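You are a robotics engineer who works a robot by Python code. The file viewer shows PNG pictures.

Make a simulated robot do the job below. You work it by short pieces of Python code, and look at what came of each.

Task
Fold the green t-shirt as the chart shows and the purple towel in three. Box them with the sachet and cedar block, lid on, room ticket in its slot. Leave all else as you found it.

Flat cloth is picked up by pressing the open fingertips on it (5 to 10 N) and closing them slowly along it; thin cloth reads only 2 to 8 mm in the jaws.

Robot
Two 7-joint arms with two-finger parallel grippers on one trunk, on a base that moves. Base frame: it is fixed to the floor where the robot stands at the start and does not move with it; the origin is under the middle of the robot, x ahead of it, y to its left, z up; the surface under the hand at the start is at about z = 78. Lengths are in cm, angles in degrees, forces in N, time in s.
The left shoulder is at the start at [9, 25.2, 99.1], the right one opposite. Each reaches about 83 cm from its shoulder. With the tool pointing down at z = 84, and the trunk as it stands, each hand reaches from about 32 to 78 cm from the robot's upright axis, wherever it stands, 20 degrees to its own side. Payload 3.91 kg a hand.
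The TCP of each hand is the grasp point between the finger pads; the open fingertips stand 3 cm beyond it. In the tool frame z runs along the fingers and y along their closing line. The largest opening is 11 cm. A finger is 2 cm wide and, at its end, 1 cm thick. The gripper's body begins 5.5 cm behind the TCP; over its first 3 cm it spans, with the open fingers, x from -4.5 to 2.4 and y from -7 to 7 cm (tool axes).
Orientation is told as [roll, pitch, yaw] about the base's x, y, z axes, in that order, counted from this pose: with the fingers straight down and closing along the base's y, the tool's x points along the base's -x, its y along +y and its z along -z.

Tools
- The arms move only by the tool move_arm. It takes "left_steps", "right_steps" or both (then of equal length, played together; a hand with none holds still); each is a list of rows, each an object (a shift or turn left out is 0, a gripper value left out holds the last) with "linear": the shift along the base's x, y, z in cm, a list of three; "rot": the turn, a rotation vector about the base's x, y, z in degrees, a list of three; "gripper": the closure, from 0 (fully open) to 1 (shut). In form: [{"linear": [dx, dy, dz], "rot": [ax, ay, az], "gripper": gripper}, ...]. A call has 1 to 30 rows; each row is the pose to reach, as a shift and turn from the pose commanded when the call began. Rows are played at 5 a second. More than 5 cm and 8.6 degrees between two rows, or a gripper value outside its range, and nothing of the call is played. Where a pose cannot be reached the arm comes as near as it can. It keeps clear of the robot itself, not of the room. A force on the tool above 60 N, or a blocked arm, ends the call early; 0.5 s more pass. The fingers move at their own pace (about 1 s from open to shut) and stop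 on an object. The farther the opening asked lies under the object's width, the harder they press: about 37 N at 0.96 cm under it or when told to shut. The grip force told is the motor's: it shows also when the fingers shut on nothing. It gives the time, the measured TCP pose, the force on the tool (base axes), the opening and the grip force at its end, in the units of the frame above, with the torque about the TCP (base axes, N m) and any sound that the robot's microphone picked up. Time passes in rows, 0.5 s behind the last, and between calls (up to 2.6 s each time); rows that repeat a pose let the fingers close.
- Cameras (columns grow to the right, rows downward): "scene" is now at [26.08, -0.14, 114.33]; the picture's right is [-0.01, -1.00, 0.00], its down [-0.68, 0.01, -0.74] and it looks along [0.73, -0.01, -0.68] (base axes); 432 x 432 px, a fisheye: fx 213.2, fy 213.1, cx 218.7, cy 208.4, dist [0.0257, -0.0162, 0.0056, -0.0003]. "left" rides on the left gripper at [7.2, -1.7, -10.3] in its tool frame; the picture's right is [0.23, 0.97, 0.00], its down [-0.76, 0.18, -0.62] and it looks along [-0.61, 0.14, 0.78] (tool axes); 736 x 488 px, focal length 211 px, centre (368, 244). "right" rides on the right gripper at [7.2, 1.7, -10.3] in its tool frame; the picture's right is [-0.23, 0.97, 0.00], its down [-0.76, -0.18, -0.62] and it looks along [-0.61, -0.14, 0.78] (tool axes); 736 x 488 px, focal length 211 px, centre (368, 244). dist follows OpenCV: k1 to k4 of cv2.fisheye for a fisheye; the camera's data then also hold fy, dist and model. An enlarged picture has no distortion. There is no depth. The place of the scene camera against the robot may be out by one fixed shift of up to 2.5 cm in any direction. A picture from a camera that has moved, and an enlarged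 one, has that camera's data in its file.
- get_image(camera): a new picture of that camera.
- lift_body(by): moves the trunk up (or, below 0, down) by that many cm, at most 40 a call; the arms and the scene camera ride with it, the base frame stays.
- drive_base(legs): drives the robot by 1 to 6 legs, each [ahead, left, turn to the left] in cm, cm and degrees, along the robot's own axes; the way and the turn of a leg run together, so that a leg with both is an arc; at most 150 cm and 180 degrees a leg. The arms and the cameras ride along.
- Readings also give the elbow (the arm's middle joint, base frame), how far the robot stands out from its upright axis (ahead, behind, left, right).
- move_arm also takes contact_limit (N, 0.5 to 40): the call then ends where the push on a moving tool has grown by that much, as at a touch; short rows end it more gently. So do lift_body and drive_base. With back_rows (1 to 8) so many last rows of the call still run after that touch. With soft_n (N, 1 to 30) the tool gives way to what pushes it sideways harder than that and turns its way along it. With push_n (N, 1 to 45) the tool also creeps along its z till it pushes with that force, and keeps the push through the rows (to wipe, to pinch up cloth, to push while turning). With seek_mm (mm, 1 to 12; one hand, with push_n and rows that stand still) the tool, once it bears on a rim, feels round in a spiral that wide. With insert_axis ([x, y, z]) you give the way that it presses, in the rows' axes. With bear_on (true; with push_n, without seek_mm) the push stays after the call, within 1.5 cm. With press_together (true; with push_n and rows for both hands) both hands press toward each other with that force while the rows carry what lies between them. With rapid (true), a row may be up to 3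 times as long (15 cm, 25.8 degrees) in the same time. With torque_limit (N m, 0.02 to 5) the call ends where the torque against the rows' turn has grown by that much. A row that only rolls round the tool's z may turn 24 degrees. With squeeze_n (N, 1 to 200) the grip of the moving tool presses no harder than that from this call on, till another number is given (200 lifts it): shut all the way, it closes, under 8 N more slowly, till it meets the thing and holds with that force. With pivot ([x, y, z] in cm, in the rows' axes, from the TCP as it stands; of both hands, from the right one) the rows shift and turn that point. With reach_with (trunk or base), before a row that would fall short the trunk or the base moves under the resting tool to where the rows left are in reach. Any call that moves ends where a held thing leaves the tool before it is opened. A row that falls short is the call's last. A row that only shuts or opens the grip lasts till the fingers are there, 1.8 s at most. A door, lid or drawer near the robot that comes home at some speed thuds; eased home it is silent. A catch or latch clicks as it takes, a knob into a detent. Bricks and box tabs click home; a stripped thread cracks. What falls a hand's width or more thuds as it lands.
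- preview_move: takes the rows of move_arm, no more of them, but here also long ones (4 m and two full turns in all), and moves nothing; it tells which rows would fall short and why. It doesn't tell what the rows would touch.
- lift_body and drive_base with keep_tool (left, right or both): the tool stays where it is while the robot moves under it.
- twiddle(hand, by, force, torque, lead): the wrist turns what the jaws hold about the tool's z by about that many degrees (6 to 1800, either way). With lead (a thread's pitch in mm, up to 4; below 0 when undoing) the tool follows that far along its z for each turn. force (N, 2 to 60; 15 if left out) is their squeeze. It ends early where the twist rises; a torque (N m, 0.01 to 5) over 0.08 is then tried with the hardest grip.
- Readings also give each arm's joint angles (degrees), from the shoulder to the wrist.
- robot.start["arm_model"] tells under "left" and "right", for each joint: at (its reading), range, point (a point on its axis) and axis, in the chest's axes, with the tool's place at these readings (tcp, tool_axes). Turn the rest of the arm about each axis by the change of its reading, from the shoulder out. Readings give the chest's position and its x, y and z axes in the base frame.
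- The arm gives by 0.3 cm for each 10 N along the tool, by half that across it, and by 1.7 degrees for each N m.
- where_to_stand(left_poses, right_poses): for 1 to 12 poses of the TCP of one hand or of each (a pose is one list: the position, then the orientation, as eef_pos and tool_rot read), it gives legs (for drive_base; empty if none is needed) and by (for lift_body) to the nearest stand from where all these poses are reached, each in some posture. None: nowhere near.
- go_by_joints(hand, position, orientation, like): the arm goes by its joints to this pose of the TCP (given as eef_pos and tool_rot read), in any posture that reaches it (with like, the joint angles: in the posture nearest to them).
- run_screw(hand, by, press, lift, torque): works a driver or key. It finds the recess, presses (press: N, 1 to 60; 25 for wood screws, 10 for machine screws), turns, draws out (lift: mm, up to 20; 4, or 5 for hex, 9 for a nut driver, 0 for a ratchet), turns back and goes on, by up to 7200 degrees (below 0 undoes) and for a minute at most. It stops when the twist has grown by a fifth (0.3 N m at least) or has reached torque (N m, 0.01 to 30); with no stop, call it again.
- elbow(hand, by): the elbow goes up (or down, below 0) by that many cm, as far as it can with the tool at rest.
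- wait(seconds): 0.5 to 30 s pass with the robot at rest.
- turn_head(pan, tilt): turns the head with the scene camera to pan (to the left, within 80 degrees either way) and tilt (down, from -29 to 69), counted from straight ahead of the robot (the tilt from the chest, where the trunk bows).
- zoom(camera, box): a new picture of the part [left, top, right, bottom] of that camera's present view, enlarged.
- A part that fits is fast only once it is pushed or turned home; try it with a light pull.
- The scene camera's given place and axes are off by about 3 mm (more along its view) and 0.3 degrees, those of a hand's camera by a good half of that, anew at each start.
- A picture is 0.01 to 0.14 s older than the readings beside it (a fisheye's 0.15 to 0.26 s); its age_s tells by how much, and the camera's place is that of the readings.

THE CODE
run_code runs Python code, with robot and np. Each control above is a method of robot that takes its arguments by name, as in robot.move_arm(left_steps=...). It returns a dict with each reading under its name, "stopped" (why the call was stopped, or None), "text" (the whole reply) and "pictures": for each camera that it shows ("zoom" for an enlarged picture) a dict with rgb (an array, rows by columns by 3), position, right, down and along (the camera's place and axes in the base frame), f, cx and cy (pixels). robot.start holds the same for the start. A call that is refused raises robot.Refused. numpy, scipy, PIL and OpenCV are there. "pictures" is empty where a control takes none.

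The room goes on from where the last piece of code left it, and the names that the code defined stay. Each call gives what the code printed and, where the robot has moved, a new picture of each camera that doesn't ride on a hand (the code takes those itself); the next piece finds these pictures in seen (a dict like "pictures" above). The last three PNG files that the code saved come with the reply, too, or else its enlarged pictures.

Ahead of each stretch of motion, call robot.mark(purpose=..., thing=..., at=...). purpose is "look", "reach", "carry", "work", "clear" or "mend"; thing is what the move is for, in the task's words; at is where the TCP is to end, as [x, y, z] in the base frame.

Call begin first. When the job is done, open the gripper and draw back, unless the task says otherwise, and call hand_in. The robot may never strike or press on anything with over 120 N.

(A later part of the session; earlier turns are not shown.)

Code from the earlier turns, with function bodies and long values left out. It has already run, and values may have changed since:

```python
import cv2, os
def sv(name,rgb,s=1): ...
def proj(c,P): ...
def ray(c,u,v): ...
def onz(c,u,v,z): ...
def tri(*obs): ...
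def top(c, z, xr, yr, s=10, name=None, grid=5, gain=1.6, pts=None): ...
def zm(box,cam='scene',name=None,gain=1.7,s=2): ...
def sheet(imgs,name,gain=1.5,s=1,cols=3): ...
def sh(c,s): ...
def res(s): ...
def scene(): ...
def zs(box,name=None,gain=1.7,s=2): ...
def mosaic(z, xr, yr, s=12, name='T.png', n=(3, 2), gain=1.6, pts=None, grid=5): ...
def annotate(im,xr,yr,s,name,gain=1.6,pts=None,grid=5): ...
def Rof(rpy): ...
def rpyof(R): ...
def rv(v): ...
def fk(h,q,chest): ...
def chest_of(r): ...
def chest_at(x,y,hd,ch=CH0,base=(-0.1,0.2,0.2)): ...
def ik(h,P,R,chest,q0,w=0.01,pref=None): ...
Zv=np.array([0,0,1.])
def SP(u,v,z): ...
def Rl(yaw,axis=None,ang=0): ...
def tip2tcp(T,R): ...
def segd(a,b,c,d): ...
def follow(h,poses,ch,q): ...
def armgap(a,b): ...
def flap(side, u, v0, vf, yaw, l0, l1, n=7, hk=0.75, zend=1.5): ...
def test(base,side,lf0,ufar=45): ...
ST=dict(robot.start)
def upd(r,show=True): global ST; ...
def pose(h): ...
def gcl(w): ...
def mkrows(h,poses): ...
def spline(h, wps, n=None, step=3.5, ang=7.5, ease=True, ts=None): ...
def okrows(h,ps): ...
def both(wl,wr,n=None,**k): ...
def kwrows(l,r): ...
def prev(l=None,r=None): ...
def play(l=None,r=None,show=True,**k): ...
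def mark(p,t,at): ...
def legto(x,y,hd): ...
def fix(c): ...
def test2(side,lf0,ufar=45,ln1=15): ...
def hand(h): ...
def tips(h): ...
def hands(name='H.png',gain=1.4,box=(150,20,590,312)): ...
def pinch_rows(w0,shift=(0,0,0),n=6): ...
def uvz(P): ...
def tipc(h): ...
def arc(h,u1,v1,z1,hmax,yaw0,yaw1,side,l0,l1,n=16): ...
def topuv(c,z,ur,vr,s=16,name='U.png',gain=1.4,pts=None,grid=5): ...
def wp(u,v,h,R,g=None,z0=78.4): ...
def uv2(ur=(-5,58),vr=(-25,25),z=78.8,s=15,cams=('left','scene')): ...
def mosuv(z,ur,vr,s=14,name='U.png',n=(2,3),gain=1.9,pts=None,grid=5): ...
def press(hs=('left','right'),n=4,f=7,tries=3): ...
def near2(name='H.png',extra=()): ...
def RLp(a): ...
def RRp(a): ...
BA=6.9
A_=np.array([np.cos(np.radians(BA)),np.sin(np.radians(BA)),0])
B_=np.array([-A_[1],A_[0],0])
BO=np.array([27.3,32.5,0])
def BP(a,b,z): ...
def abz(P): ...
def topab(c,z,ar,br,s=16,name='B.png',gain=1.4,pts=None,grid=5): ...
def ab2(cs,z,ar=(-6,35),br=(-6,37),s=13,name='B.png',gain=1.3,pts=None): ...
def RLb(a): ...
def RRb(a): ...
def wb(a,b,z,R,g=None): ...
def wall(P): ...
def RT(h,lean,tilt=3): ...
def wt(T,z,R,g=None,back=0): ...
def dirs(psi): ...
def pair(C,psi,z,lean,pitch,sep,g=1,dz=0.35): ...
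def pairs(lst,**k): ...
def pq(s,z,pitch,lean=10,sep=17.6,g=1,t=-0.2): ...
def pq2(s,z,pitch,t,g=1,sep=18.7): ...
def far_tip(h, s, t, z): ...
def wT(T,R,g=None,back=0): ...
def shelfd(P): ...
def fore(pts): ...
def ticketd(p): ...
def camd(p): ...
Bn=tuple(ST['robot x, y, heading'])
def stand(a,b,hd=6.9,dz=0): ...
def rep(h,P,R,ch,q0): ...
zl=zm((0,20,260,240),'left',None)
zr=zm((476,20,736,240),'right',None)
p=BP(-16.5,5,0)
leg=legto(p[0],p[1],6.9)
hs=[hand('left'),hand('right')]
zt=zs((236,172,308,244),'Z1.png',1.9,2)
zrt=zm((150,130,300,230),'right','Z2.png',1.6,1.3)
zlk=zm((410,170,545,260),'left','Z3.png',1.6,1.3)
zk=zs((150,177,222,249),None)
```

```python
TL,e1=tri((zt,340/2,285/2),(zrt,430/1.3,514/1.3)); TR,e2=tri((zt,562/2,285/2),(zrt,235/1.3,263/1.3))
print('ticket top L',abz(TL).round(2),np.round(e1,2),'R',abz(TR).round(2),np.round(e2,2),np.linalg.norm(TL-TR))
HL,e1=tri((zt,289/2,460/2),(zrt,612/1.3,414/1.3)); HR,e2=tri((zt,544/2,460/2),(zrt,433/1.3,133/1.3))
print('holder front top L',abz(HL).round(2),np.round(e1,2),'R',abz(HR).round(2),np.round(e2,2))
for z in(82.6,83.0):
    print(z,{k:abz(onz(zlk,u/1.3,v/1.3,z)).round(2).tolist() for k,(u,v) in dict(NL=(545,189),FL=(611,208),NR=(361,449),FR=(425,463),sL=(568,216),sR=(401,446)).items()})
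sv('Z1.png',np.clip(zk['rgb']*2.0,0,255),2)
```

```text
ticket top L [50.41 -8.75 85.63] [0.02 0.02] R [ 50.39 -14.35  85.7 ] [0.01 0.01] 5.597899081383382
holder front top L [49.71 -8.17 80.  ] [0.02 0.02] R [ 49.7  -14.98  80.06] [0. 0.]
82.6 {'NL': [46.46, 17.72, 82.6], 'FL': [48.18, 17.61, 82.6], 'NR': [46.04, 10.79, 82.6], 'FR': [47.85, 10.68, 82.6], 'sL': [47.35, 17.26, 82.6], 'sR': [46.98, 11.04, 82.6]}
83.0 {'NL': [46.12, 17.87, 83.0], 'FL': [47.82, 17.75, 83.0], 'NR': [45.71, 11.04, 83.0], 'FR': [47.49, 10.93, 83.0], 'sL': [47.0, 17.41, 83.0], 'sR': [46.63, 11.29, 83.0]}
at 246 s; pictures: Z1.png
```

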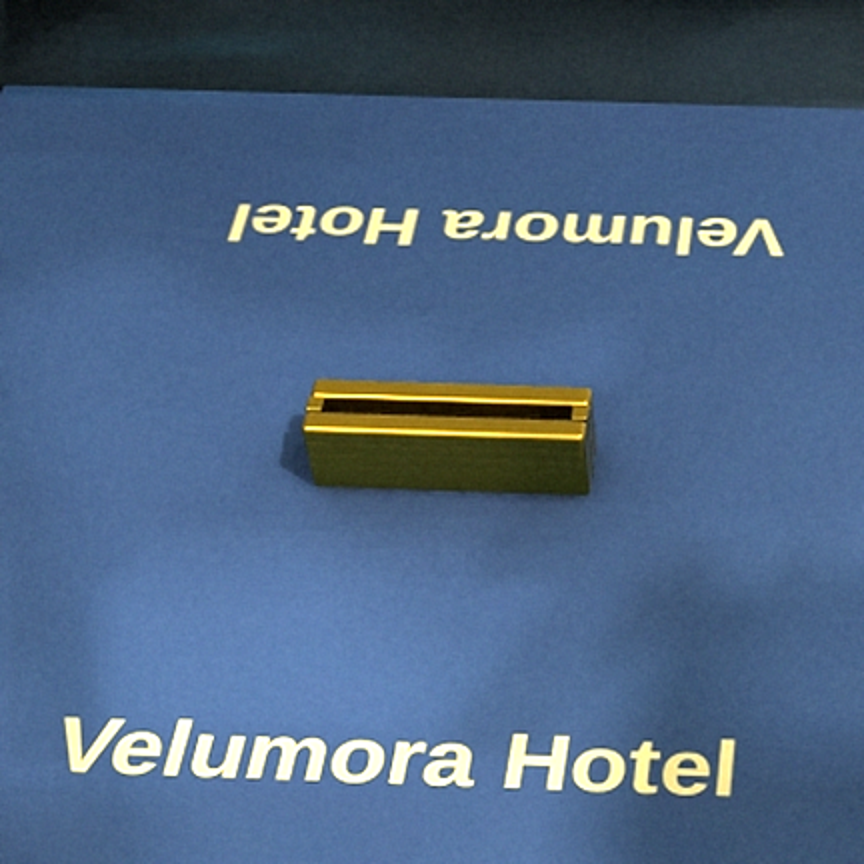

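```python
RT=Rl(BA+90,A_,33); RK=Rl(3.7,rv([0,0,3.7])@np.array([0,1,0]),-22)
Tt=BP(50.4,-11.2,83.0); Tk=BP(47.1,14.2,81.3)
wr=[wT(BP(39,-13.2,91.5),Rl(BA+90,A_,22),gcl(3.4)), wT(Tt,RT,gcl(3.0),back=5.5)]
wl=[wT(BP(35.5,16.5,92.5),Rl(-38,B_,-11),gcl(6.5)), wT(Tk,RK,gcl(9.6),back=5.0)]
l,r=both(wl,wr); print(len(l))
def check(h,ps,ch=None,every=1):
    ch=ch or chest_of(ST); q=np.array(ST[h+'_joint angles']); out=[]
    for p in ps[::every]:
        q,e,ea,pts=ik(h,p[0],p[1],ch,q); out.append((p[0],p[1],q,pts,p[0]))
        cam=p[0]+p[1]@np.array([7.2,0,-10.3])
        print(h[0],abz(p[0]+3*p[1][:,2]).round(1),'e %.1f fore %.1f'%(e,fore(pts)),'cam',abz(cam).round(1),np.round(q).astype(int).tolist())
    return out
ol=check('left',l); orr=check('right',r); prev(l,r)
```

```text
14
l [27.7 19.6 96. ] e 0.0 fore 27.6 cam [ 25.7  26.8 109.1] [136, 40, -96, 120, 98, -86, -6]
l [28.6 19.1 95.7] e 0.0 fore 26.9 cam [ 25.9  26.3 108.7] [135, 39, -97, 118, 97, -85, -1]
l [29.6 18.6 95.3] e 0.0 fore 26.0 cam [ 26.1  25.7 108.2] [135, 38, -97, 117, 95, -85, 4]
l [30.8 18.1 94.8] e 0.0 fore 25.0 cam [ 26.4  24.9 107.5] [134, 36, -98, 115, 94, -84, 10]
l [32.2 17.6 94.2] e 0.0 fore 23.8 cam [ 26.7  24.  106.7] [133, 35, -98, 112, 92, -83, 16]
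l [33.7 17.  93.4] e 0.0 fore 22.5 cam [ 27.2  22.9 105.8] [133, 33, -99, 110, 91, -82, 22]
l [35.3 16.6 92.6] e 0.0 fore 21.1 cam [ 27.9  21.7 104.7] [132, 31, -100, 107, 89, -81, 29]
l [37.  16.1 91.7] e 0.0 fore 19.8 cam [ 28.6  20.7 103.4] [130, 30, -100, 104, 86, -79, 36]
l [38.6 15.6 90.7] e 0.0 fore 18.6 cam [ 29.3  19.6 102. ] [129, 29, -101, 102, 84, -77, 43]
l [40.2 15.2 89.7] e 0.0 fore 17.4 cam [ 30.2  18.6 100.5] [127, 28, -101, 100, 81, -75, 49]
l [41.6 14.9 88.7] e 0.0 fore 16.4 cam [31.  17.5 99.1] [126, 27, -101, 97, 78, -74, 55]
l [42.9 14.7 87.7] e 0.0 fore 15.5 cam [31.9 16.6 97.9] [125, 26, -102, 95, 76, -72, 60]
l [44.1 14.5 86.8] e 0.0 fore 14.8 cam [32.7 15.8 96.7] [123, 25, -102, 93, 74, -71, 64]
l [45.2 14.3 85.9] e 0.0 fore 14.1 cam [33.6 15.  95.6] [122, 24, -102, 91, 72, -70, 68]
r [ 28.9 -11.4  95.2] e 0.0 fore 26.0 cam [ 27.9 -19.  108.2] [121, 43, -81, 118, 92, -95, -15]
r [ 30.2 -11.7  94.7] e 0.0 fore 24.5 cam [ 29.3 -19.9 107.4] [120, 45, -80, 116, 92, -93, -19]
r [ 31.6 -12.   94.2] e 0.0 fore 22.8 cam [ 30.9 -20.9 106.4] [118, 46, -80, 113, 93, -91, -23]
r [ 33.1 -12.4  93.6] e 0.0 fore 21.0 cam [ 32.6 -21.9 105.4] [116, 46, -79, 109, 94, -88, -27]
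r [ 34.9 -12.7  93. ] e 0.0 fore 19.2 cam [ 34.5 -22.9 104.1] [115, 47, -78, 105, 95, -86, -32]
r [ 36.8 -13.   92.3] e 0.0 fore 17.4 cam [ 36.6 -23.9 102.8] [113, 46, -77, 100, 97, -84, -37]
r [ 38.8 -13.2  91.6] e 0.0 fore 15.9 cam [ 38.7 -24.8 101.3] [111, 45, -76, 94, 99, -82, -43]
r [ 40.8 -13.4  90.9] e 0.0 fore 14.6 cam [ 40.8 -25.3 100.1] [110, 44, -76, 88, 100, -81, -47]
r [ 42.8 -13.5  90.2] e 0.0 fore 13.7 cam [ 42.8 -25.8  99. ] [109, 42, -75, 82, 101, -81, -52]
r [ 44.6 -13.7  89.6] e 0.0 fore 13.1 cam [ 44.6 -26.2  98. ] [108, 39, -75, 76, 102, -80, -56]
r [ 46.3 -13.9  89. ] e 0.0 fore 12.9 cam [ 46.3 -26.6  97.1] [108, 37, -74, 70, 103, -80, -60]
r [ 47.8 -14.   88.5] e 0.0 fore 12.9 cam [ 47.8 -26.9  96.3] [107, 35, -73, 64, 104, -80, -64]
r [ 49.1 -14.1  88. ] e 0.0 fore 13.2 cam [ 49.1 -27.2  95.5] [107, 32, -73, 58, 105, -81, -68]
r [ 50.4 -14.2  87.6] e 0.0 fore 13.5 cam [ 50.4 -27.5  94.8] [107, 29, -72, 51, 106, -81, -72]
preview: every row is in reach
at 246 s; pictures: scene
```

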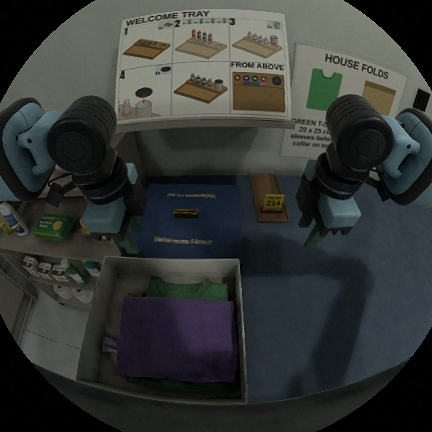

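```python
keep1=dict(l=hand('left'),r=hand('right'),s=scene())
wr=[wT(BP(39,-13.2,92),Rl(BA+90,A_,22),gcl(3.4)), wT(Tt,RT,gcl(3.0),back=6.2)]
l,r=both(wl,wr)
mark('reach','room ticket',r[-1][0])
play(l,r)
zz=hands('H.png',1.5,(200,100,540,326))
print(abz(tipc('left')).round(2),abz(tipc('right')).round(2))
```

```text
t 249.0 stopped: None base [10.38, 35.15, 7.1]
  left [69.3, 52.07, 88.69] [0.2, -21.9, 3.5] F [-0.3, 0.3, -0.2] w 9.56 g 0.0 q [122, 24, -102, 91, 72, -70, 68]
  right [79.21, 22.53, 90.69] [0.2, -33.2, 97.0] F [0.0, 0.3, 0.4] w 3.1 g 0.1 q [107, 30, -71, 51, 105, -82, -72]
  >> left joints allow a turn about the tool's z of: [240.0, -110.0] | right joints allow a turn about the tool's z of: [250.0, -100.0]
H.png tile 736 488
[45.16 14.33 85.91] [ 50.32 -14.49  88.18]
at 249 s; pictures: scene, H.png
```

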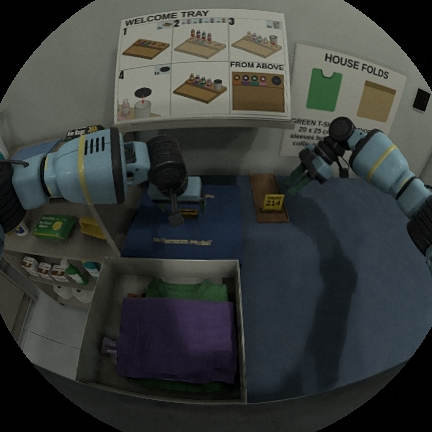

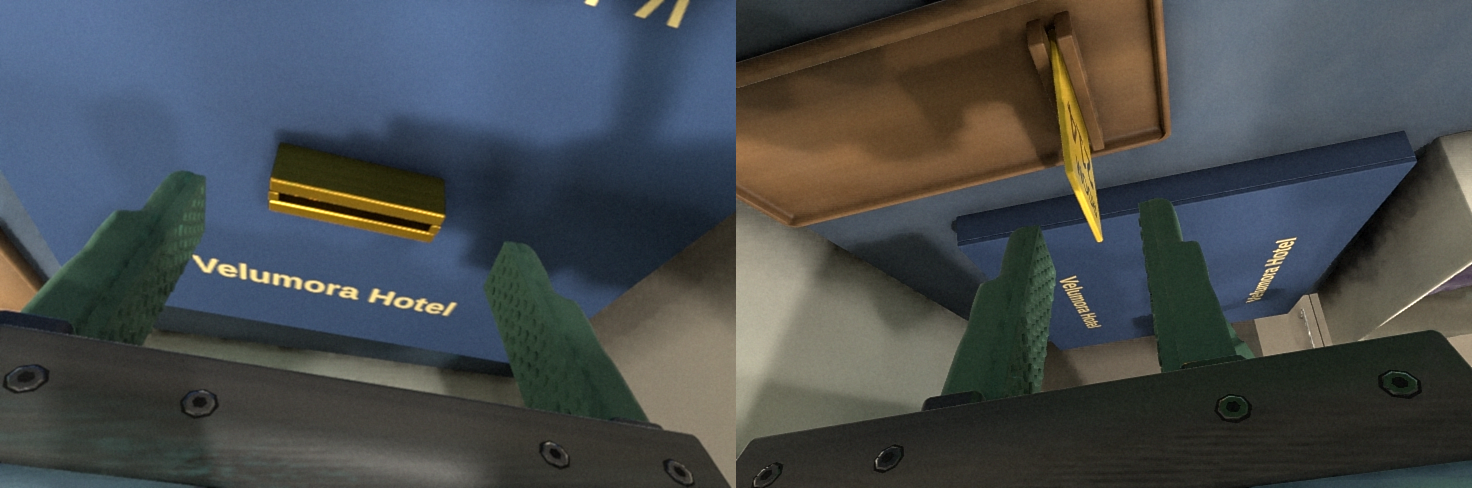

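```python
zl2=zm((305,135,428,217),'left','Z1.png',1.6,1.3)
zr2=zm((280,95,460,215),'right','Z2.png',1.6,1.3)
zs2=zs((240,140,340,240),'Z3.png',1.9,2)
```

```text
at 249 s; pictures: Z1.png, Z2.png, Z3.png
```

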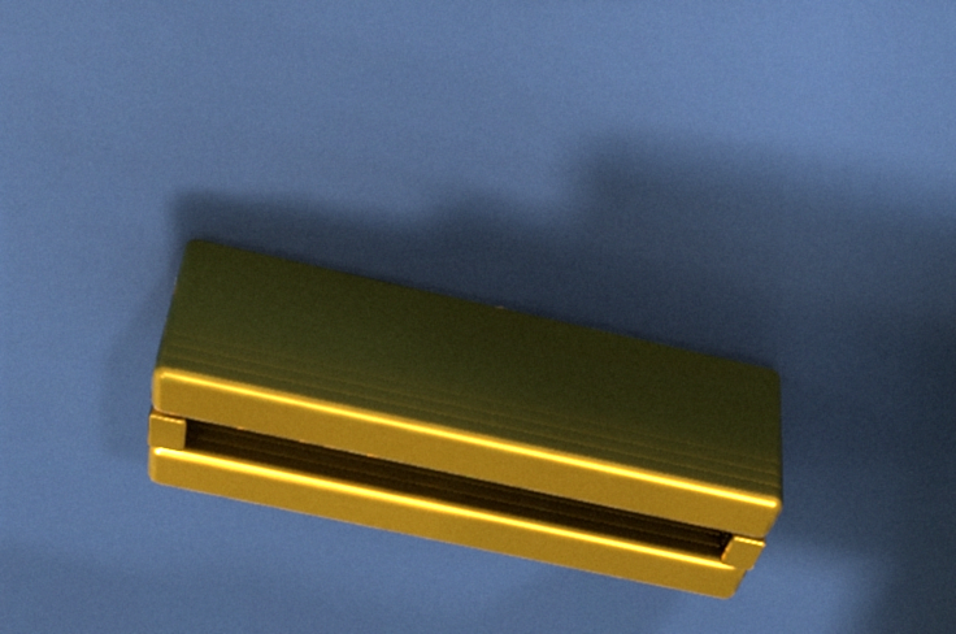

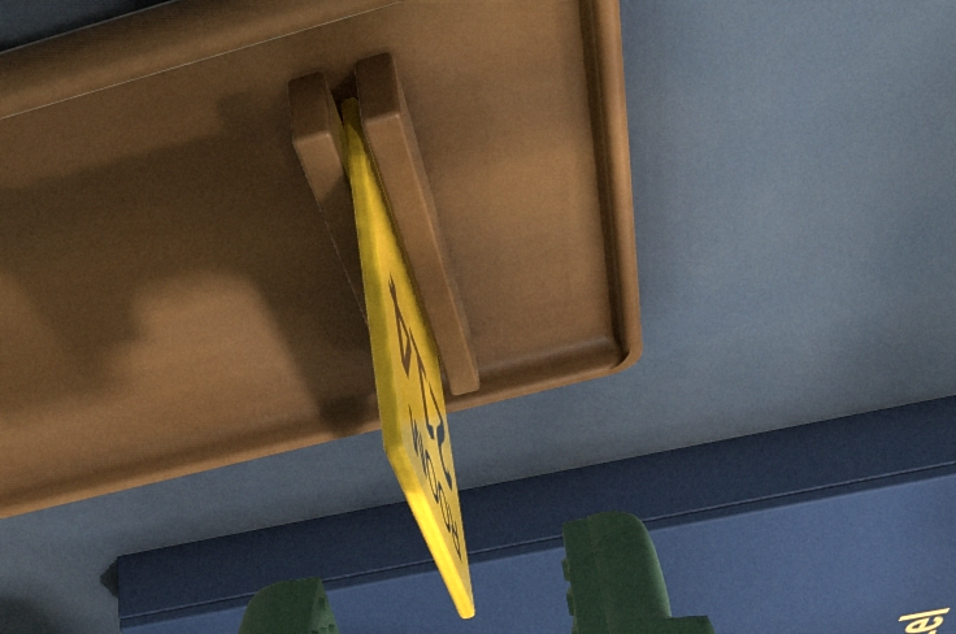

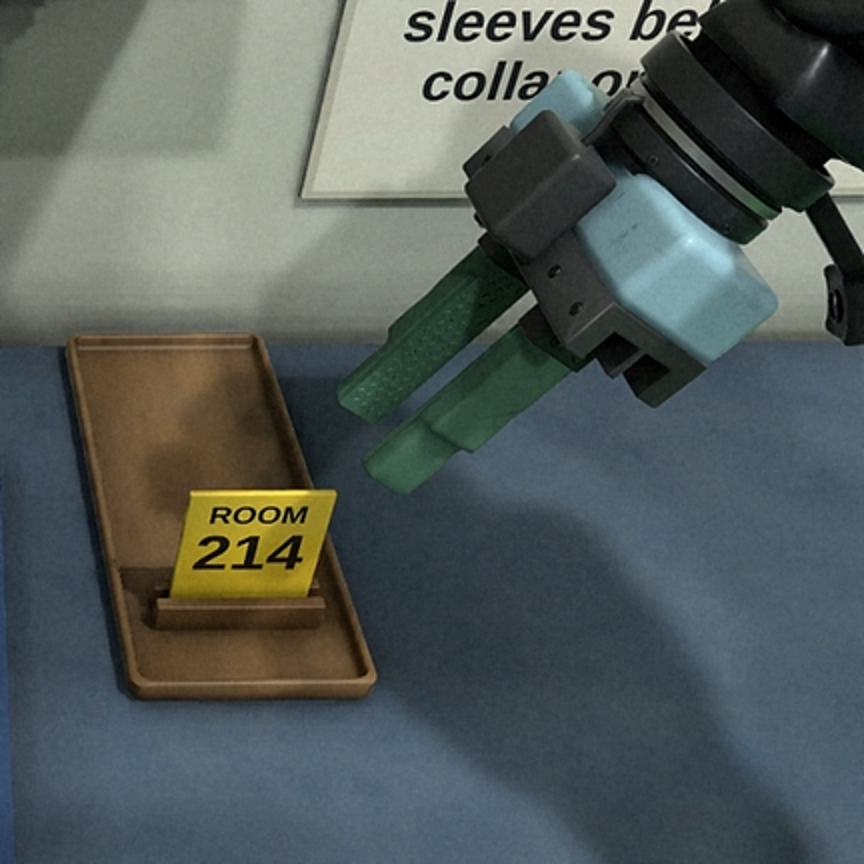

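```python
s=1.3
for nm,o in {'TL':[(zrt,430/s,514/s),(zr2,467/s,615/s)],'TR':[(zrt,235/s,263/s),(zr2,392/s,447/s)],
             'TLs':[(zs2,191/2,491/2),(zr2,467/s,615/s)],'TRs':[(zs2,336/2,490/2),(zr2,392/s,447/s)],
             'HR':[(zrt,433/s,133/s),(zr2,400/s,112/s)],'HL':[(zrt,612/s,414/s),(zr2,479/s,390/s)]}.items():
    P,e=tri(*o); print(nm,abz(P).round(2),np.round(e,2))
# bottom right corner of ticket on plane a = const
def ona(c,u,v,a):
    d=ray(c,u,v); p=np.asarray(c['position']); return p+d*(a-(p-BO)@A_)/(d@A_)
def onb(c,u,v,b):
    d=ray(c,u,v); p=np.asarray(c['position']); return p+d*(b-(p-BO)@B_)/(d@B_)
print('BR',abz(onb(zr2,349/s,100/s,-14.35)).round(2))
K={}
for nm,o in {'NL':[(zlk,545/s,189/s),(zl2,781/s,503/s)],'NR':[(zlk,361/s,449/s),(zl2,154/s,371/s)],
             'FL':[(zlk,611/s,208/s),(zl2,735/s,599/s)],'FR':[(zlk,425/s,463/s),(zl2,150/s,482/s)],
             'bNL':[(zlk,501/s,147/s),(zl2,778/s,370/s)],'bNR':[(zlk,329/s,400/s),(zl2,188/s,239/s)]}.items():
    P,e=tri(*o); K[nm]=P; print(nm,abz(P).round(2),np.round(e,2))
print('centre',abz((K['NL']+K['NR']+K['FL']+K['FR'])/4).round(2))
# where the fingertips appear in own cameras, vs model
for h,z in(('left',zz[0]),('right',zz[1])):
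    P,R=pose(h); w=ST[h+'_width']/2
    print(h,[proj(z,P+R@np.array([x,sy*w,3])).round(0).tolist() for sy in(-1,1) for x in(-0.7,0.7)])
```

```text
TL [51.06 -8.5  85.05] [0.04 0.04]
TR [ 51.1  -14.23  85.12] [0.04 0.04]
TLs [51.03 -8.8  85.22] [0.03 0.03]
TRs [ 51.05 -14.46  85.29] [0.04 0.04]
HR [ 50.2  -14.89  79.55] [0.05 0.05]
HL [50.18 -7.96 79.51] [0.07 0.07]
BR [ 51.1  -14.35  78.4 ]
NL [46.68 17.65 82.66] [0.21 0.21]
NR [46.25 10.67 82.69] [0.24 0.24]
FL [48.24 17.58 82.83] [0.21 0.21]
FR [47.96 10.61 82.77] [0.22 0.22]
bNL [46.81 17.64 80.51] [0.16 0.16]
bNR [46.46 10.6  80.44] [0.2 0.2]
centre [47.28 14.13 82.74]
left [[217.0, 227.0], [219.0, 187.0], [492.0, 281.0], [508.0, 248.0]]
right [[324.0, 265.0], [312.0, 230.0], [413.0, 247.0], [406.0, 210.0]]
at 249 s; pictures: none, as the robot has not moved
```

```python
for z in(82.6,82.9,83.2):
    k={n:onz(zl2,u/s,v/s,z) for n,(u,v) in dict(NL=(781,503),NR=(154,371),FL=(735,599),FR=(150,482)).items()}
    d=abz(k['NL'])-abz(k['NR']); d2=abz(k['FL'])-abz(k['FR'])
    print(z,abz(sum(k.values())/4).round(2),'len',np.linalg.norm(d).round(2),np.linalg.norm(d2).round(2),'yaw',(-np.degrees(np.arctan2(d[0],d[1]))).round(2),(-np.degrees(np.arctan2(d2[0],d2[1]))).round(2),'thick',(abz(k['FL'])-abz(k['NL']))[0].round(2),
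      'bottom z',ona(zl2,778/s,370/s,abz(k['NL'])[0])[2].round(2),ona(zl2,188/s,239/s,abz(k['NR'])[0])[2].round(2))
keep2=dict(l=hand('left'),r=hand('right'),s=scene())
zb=zs((70,245,255,415),'Z1.png',1.6,2)
sheet([keep2['l'],keep2['r']],'H.png',gain=1.4,s=1,cols=2)
```

```text
82.6 [47.75 14.08 82.6 ] len 7.14 7.21 yaw -2.96 -2.85 thick 1.8 bottom z 80.49 80.49
82.9 [47.42 14.06 82.9 ] len 6.98 7.05 yaw -2.96 -2.85 thick 1.76 bottom z 80.84 80.84
83.2 [47.08 14.04 83.2 ] len 6.81 6.88 yaw -2.96 -2.85 thick 1.72 bottom z 81.19 81.19
H.png tile 736 488
at 249 s; pictures: Z1.png, H.png
```

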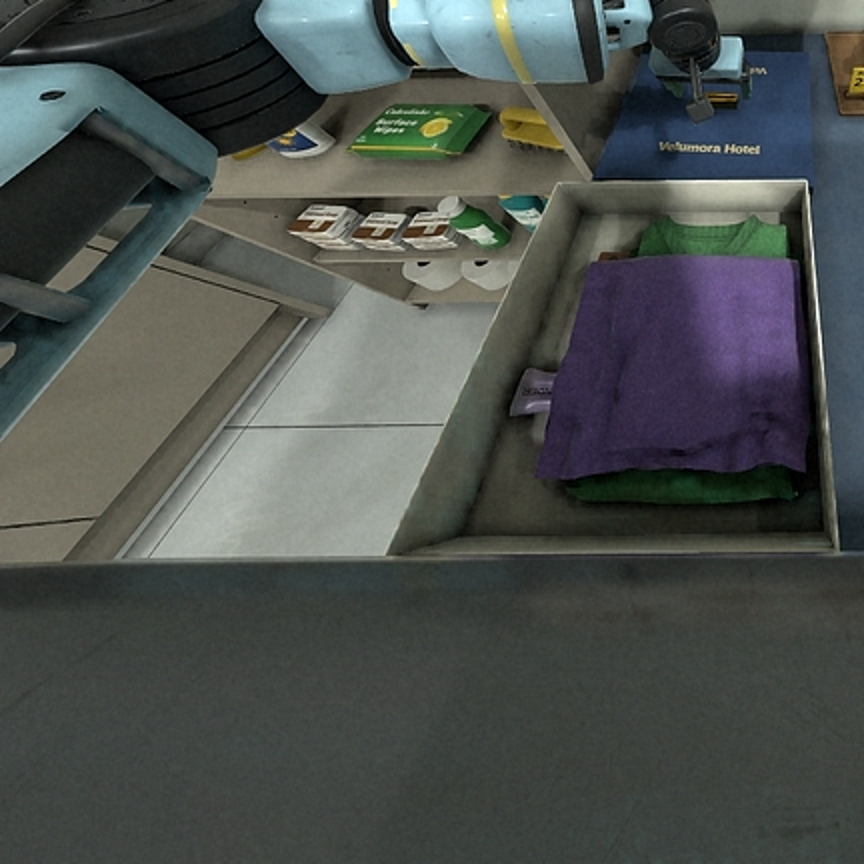

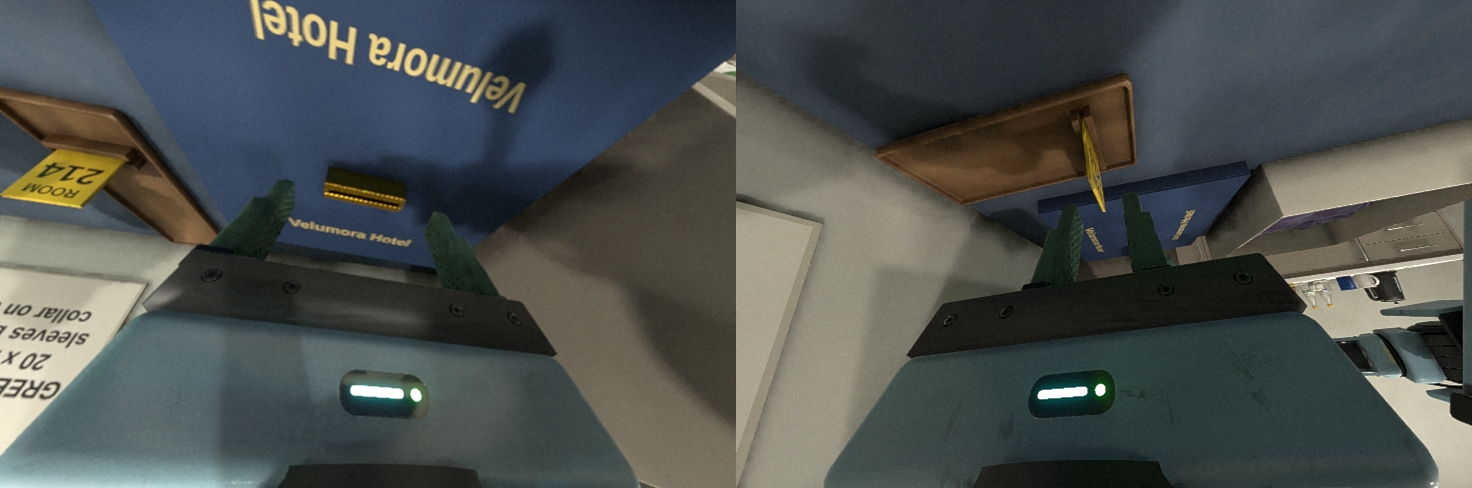

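```python
RK=Rl(4.0,rv([0,0,4.0])@np.array([0,1,0]),-22)
Tt=BP(50.9,-11.1,82.9); Tk=BP(47.65,14.35,81.4)
wr=[wT(Tt,RT,gcl(2.6),back=3.6), wT(Tt,RT,gcl(1.8))]
wl=[wT(Tk,RK,gcl(9.2),back=2.6), wT(Tk,RK,gcl(8.6))]
l,r=both(wl,wr,n=5)
mark('reach','lid',l[-1][0])
play(l,r,contact_limit=8)
zz=hands('H.png',1.6,(250,120,480,273))
print(abz(tipc('left')).round(2),abz(tipc('right')).round(2))
zs3=zs((240,150,330,240),'Z3.png',1.9,1.5)
```

```text
t 251.9 stopped: None base [10.38, 35.15, 7.1]
  left [71.76, 52.4, 84.18] [-0.3, -22.3, 4.1] F [-0.1, 0.5, -0.2] w 8.67 g 0.1 q [117, 21, -103, 82, 69, -65, 66]
  right [79.39, 25.97, 85.48] [-0.5, -32.8, 97.0] F [0.1, 0.0, 0.5] w 1.7 g 0.1 q [103, 24, -71, 47, 102, -77, -73]
  >> left joints allow a turn about the tool's z of: [240.0, -110.0] | right joints allow a turn about the tool's z of: [250.0, -100.0]
H.png tile 736 488
[47.66 14.34 81.4 ] [ 50.95 -11.12  82.96]
at 252 s; pictures: scene, H.png, Z3.png
```

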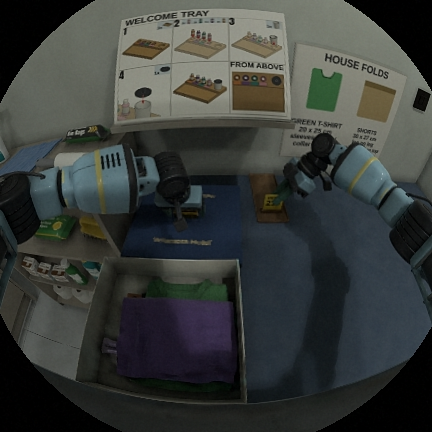

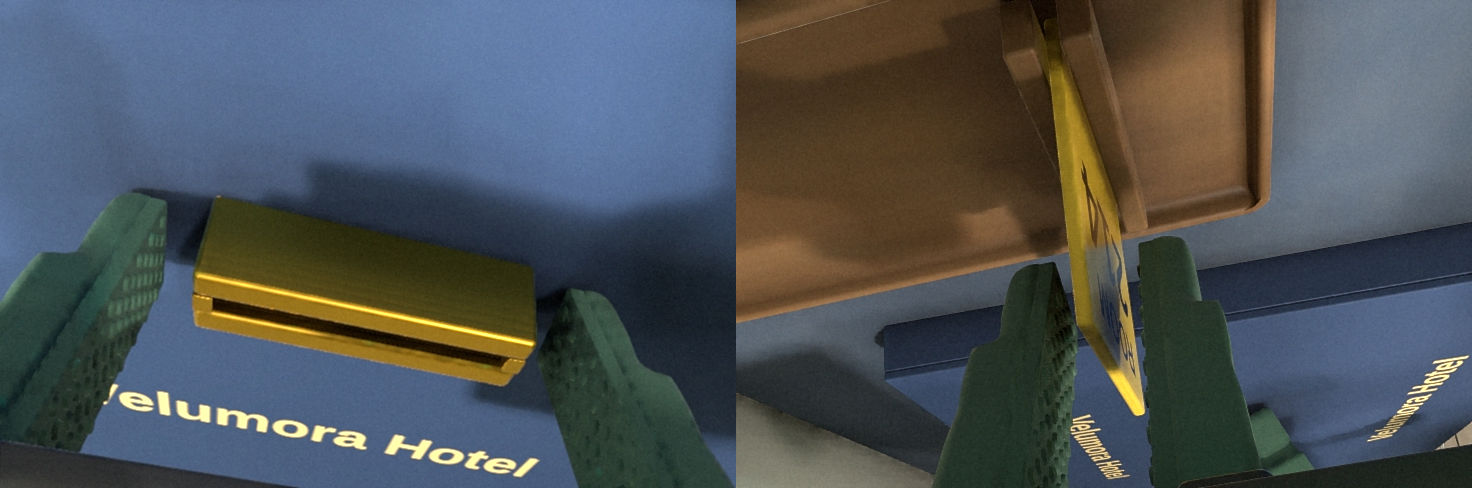

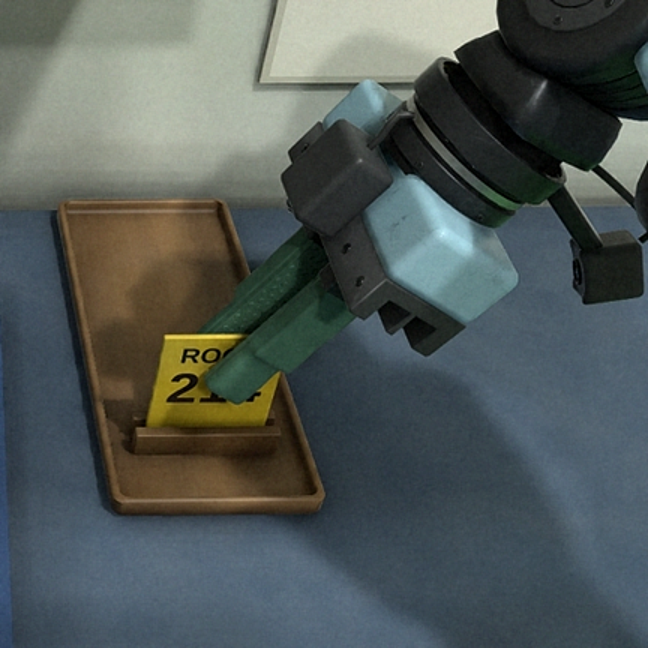

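```python
mark('reach','lid and room ticket',pose('left')[0])
upd(robot.move_arm(left_steps=[{'gripper':1.0}],right_steps=[{'gripper':1.0}]))
zz=hands('H.png',1.6,(250,120,480,273))
zs3=zs((240,150,330,240),'Z3.png',1.9,1.5)
```

```text
t 252.9 stopped: None base [10.38, 35.15, 7.1]
  left [71.75, 52.41, 84.19] [-0.3, -22.3, 4.1] F [0.1, 0.4, -0.1] w 6.97 g 37.5 q [117, 21, -103, 82, 69, -65, 66]
  right [79.38, 25.98, 85.48] [-0.5, -32.8, 97.0] F [0.1, 0.1, 0.5] w 0.3 g 37.4 q [103, 24, -71, 47, 102, -77, -73]
  >> left joints allow a turn about the tool's z of: [240.0, -110.0] | right joints allow a turn about the tool's z of: [250.0, -100.0]
H.png tile 736 488
at 253 s; pictures: scene, H.png, Z3.png
```

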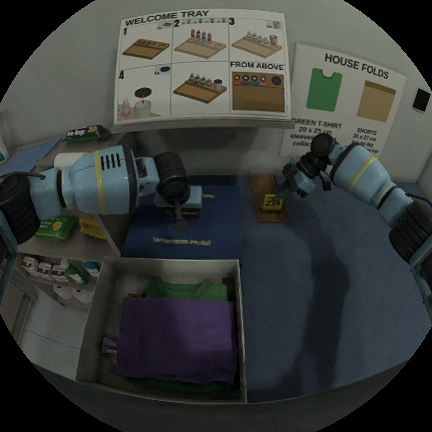

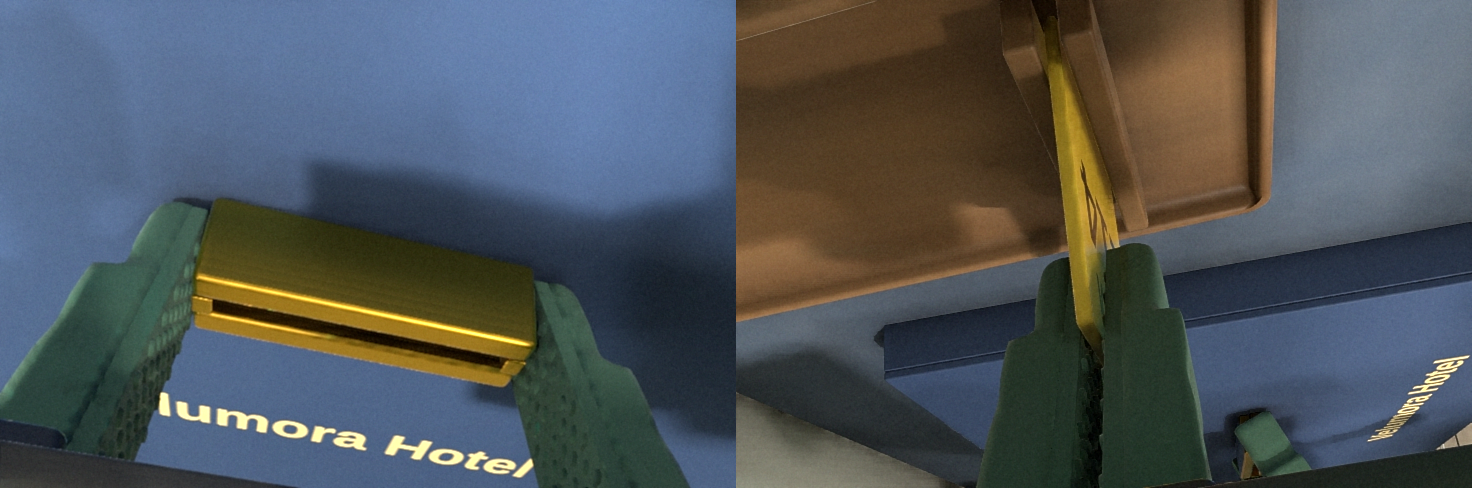

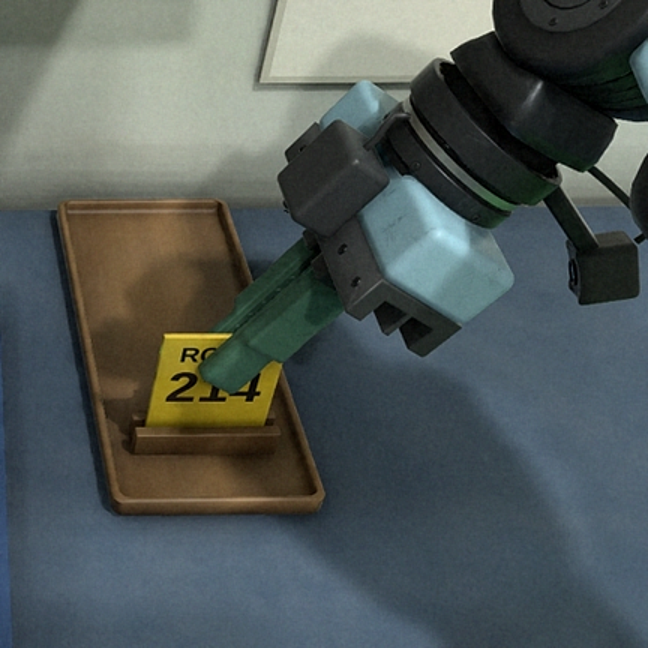

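```python
GL=pose('left'); GR=pose('right')
Pl,Rl_=GL; Pr,Rr_=GR
wl=[(Pl+1.5*Zv,Rl_,None),(Pl+6*Zv-0.2*A_,rv([0,0,0.6])@Rl_,None),(Pl+11.3*Zv-0.8*A_,rv([0,0,2.8])@Rl_,None)]
wr=[(Pr+2.2*Zv,Rr_,None),(Pr+4.8*Zv-6*A_-0.6*B_,Rr_,None),(Pr+7.5*Zv-25*A_+0.5*B_,Rr_,None)]
l=spline('left',wl,n=12,ts=[0.25,0.55,1]); r=spline('right',wr,n=12,ts=[0.25,0.5,1])
print(okrows('left',l),okrows('right',r))
ol=check('left',l); orr=check('right',r); prev(l,r)
```

```text
True True
l [47.7 14.4 81.6] e 0.0 fore 12.4 cam [36.  15.  91.2] [117, 21, -103, 83, 69, -65, 65]
l [47.7 14.4 82. ] e 0.0 fore 12.2 cam [36.  15.  91.6] [117, 21, -103, 83, 70, -66, 65]
l [47.7 14.4 82.6] e 0.0 fore 12.1 cam [36.  15.  92.2] [118, 21, -103, 83, 70, -66, 65]
l [47.6 14.4 83.4] e 0.0 fore 11.9 cam [36. 15. 93.] [119, 22, -102, 83, 71, -67, 65]
l [47.6 14.4 84.9] e 0.0 fore 11.9 cam [35.9 14.9 94.5] [120, 22, -102, 84, 72, -68, 65]
l [47.5 14.4 86.7] e 0.0 fore 11.9 cam [35.8 14.9 96.3] [122, 22, -101, 85, 73, -70, 65]
l [47.4 14.4 88.1] e 0.0 fore 12.1 cam [35.7 14.8 97.7] [123, 22, -100, 85, 74, -71, 65]
l [47.3 14.4 89.4] e 0.0 fore 12.4 cam [35.6 14.7 98.9] [124, 23, -100, 86, 75, -72, 65]
l [47.2 14.4 90.4] e 0.0 fore 12.7 cam [ 35.5  14.7 100. ] [125, 23, -99, 86, 76, -73, 66]
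l [47.1 14.4 91.3] e 0.0 fore 13.1 cam [ 35.4  14.6 100.9] [126, 23, -99, 86, 76, -74, 66]
l [47.  14.4 92.1] e 0.0 fore 13.5 cam [ 35.3  14.5 101.6] [126, 23, -98, 87, 77, -75, 66]
l [46.9 14.4 92.7] e 0.0 fore 13.8 cam [ 35.2  14.5 102.3] [127, 23, -98, 87, 77, -76, 66]
r [ 50.9 -11.1  83.5] e 0.0 fore 11.0 cam [ 50.8 -24.4  90.8] [103, 25, -71, 47, 102, -78, -73]
r [ 50.9 -11.1  84.1] e 0.0 fore 10.8 cam [ 50.8 -24.4  91.4] [104, 25, -71, 48, 103, -78, -72]
r [ 50.9 -11.1  84.8] e 0.0 fore 10.6 cam [ 50.8 -24.4  92.1] [104, 25, -71, 48, 103, -79, -72]
r [ 50.6 -11.2  85.7] e 0.0 fore 10.5 cam [ 50.5 -24.4  92.9] [105, 26, -71, 51, 103, -79, -70]
r [ 48.2 -11.5  86.8] e 0.0 fore 11.2 cam [ 48.1 -24.7  94. ] [104, 32, -71, 62, 103, -78, -64]
r [ 44.9 -11.7  87.8] e 0.0 fore 12.7 cam [ 44.8 -25.   95. ] [103, 38, -71, 75, 103, -77, -58]
r [ 41.8 -11.7  88.5] e 0.0 fore 14.6 cam [ 41.7 -24.9  95.8] [102, 43, -70, 85, 102, -75, -53]
r [ 38.4 -11.6  89.1] e 0.0 fore 16.9 cam [ 38.3 -24.8  96.4] [101, 47, -70, 94, 102, -74, -48]
r [ 35.1 -11.4  89.7] e 0.0 fore 19.5 cam [ 35.  -24.7  96.9] [100, 52, -70, 103, 101, -73, -43]
r [ 31.9 -11.2  90. ] e 0.0 fore 22.2 cam [ 31.8 -24.4  97.3] [100, 55, -70, 111, 101, -71, -39]
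r [ 28.9 -10.9  90.3] e 0.0 fore 24.8 cam [ 28.8 -24.2  97.6] [99, 58, -70, 118, 100, -70, -35]
r [ 25.9 -10.6  90.5] e 0.0 fore 27.4 cam [ 25.8 -23.9  97.7] [99, 61, -70, 124, 99, -68, -31]
preview: every row is in reach
at 253 s; pictures: scene
```

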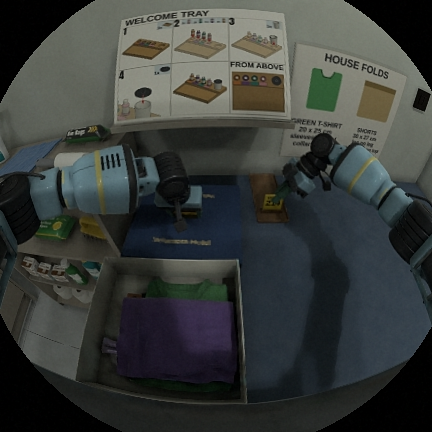

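```python
mark('carry','lid and room ticket',l[-1][0])
play(l,r)
hs=[hand('left'),hand('right')]
sheet(hs,'H.png',gain=1.4,s=1,cols=2)
zs3=zs((130,130,330,330),'Z3.png',1.7,1.8)
```

```text
t 255.8 stopped: None base [10.38, 35.15, 7.1]
  left [70.98, 52.26, 95.51] [-0.2, -22.2, 6.9] F [0.2, 0.1, -2.3] w 6.97 g 37.3 q [128, 23, -99, 87, 78, -75, 66]
  right [54.52, 23.39, 93.0] [-0.4, -33.0, 97.0] F [0.1, 0.4, 0.6] w 0.3 g 37.1 q [101, 61, -72, 124, 100, -67, -31]
  >> left joints allow a turn about the tool's z of: [240.0, -110.0] | right joints allow a turn about the tool's z of: [200.0, -140.0]
H.png tile 736 488
at 256 s; pictures: scene, H.png, Z3.png
```

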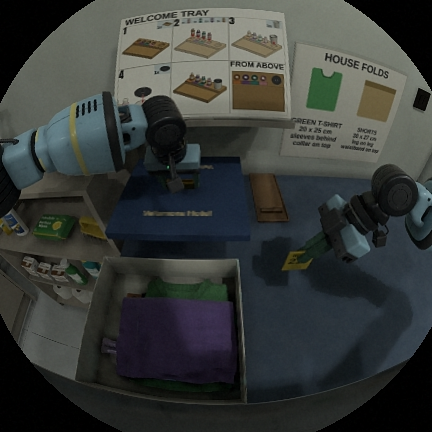

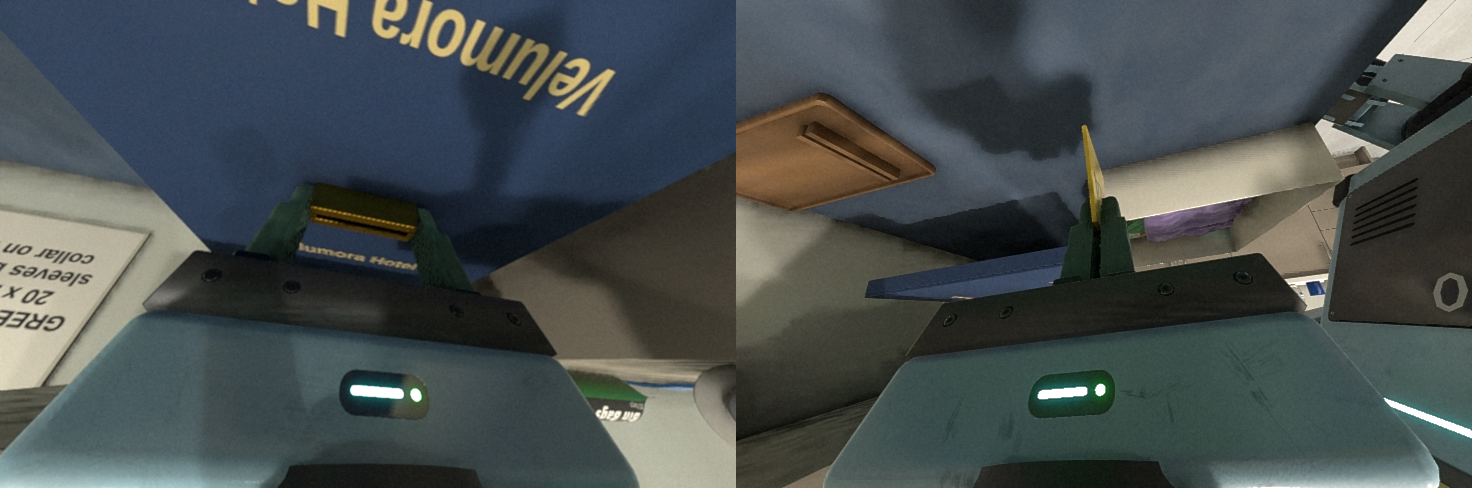

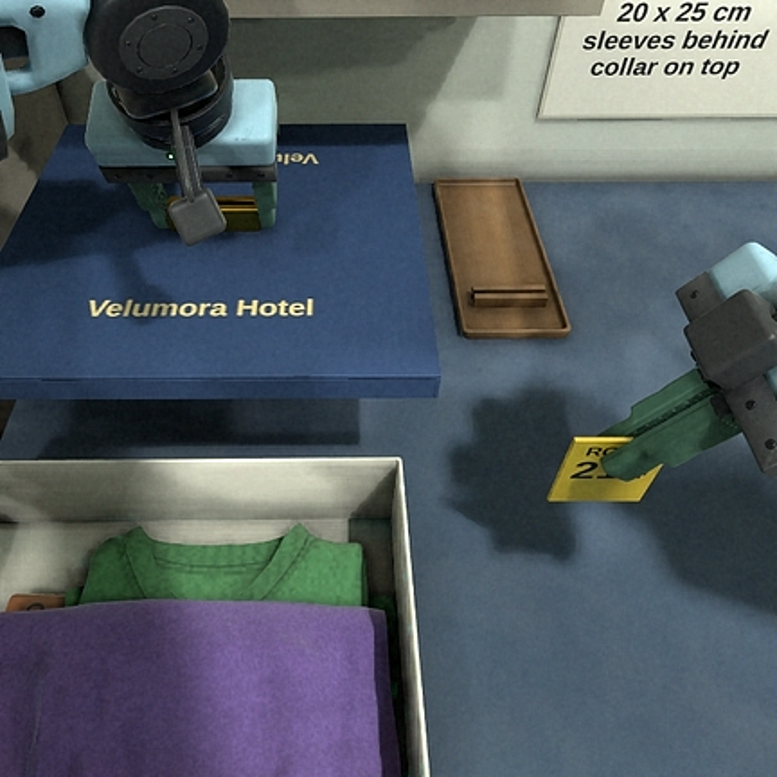

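```python
cs={}
for nm,(u,v) in dict(FL=(107,250),FR=(242,250),NL=(80,385),NR=(246,392)).items():
    cs[nm]=zs((u-36,v-36,u+36,min(v+36,432)),None)
sheet([cs[k] for k in('FL','FR','NL','NR')],'Z1.png',gain=2.0,s=1.4,cols=2)
zrb=zm((360,100,630,280),'right','Z2.png',1.4,1.6)
zrl=zm((115,215,355,375),'right','Z3.png',1.6,1.3)
```

```text
Z1.png tile 604 604
at 256 s; pictures: Z1.png, Z2.png, Z3.png
```

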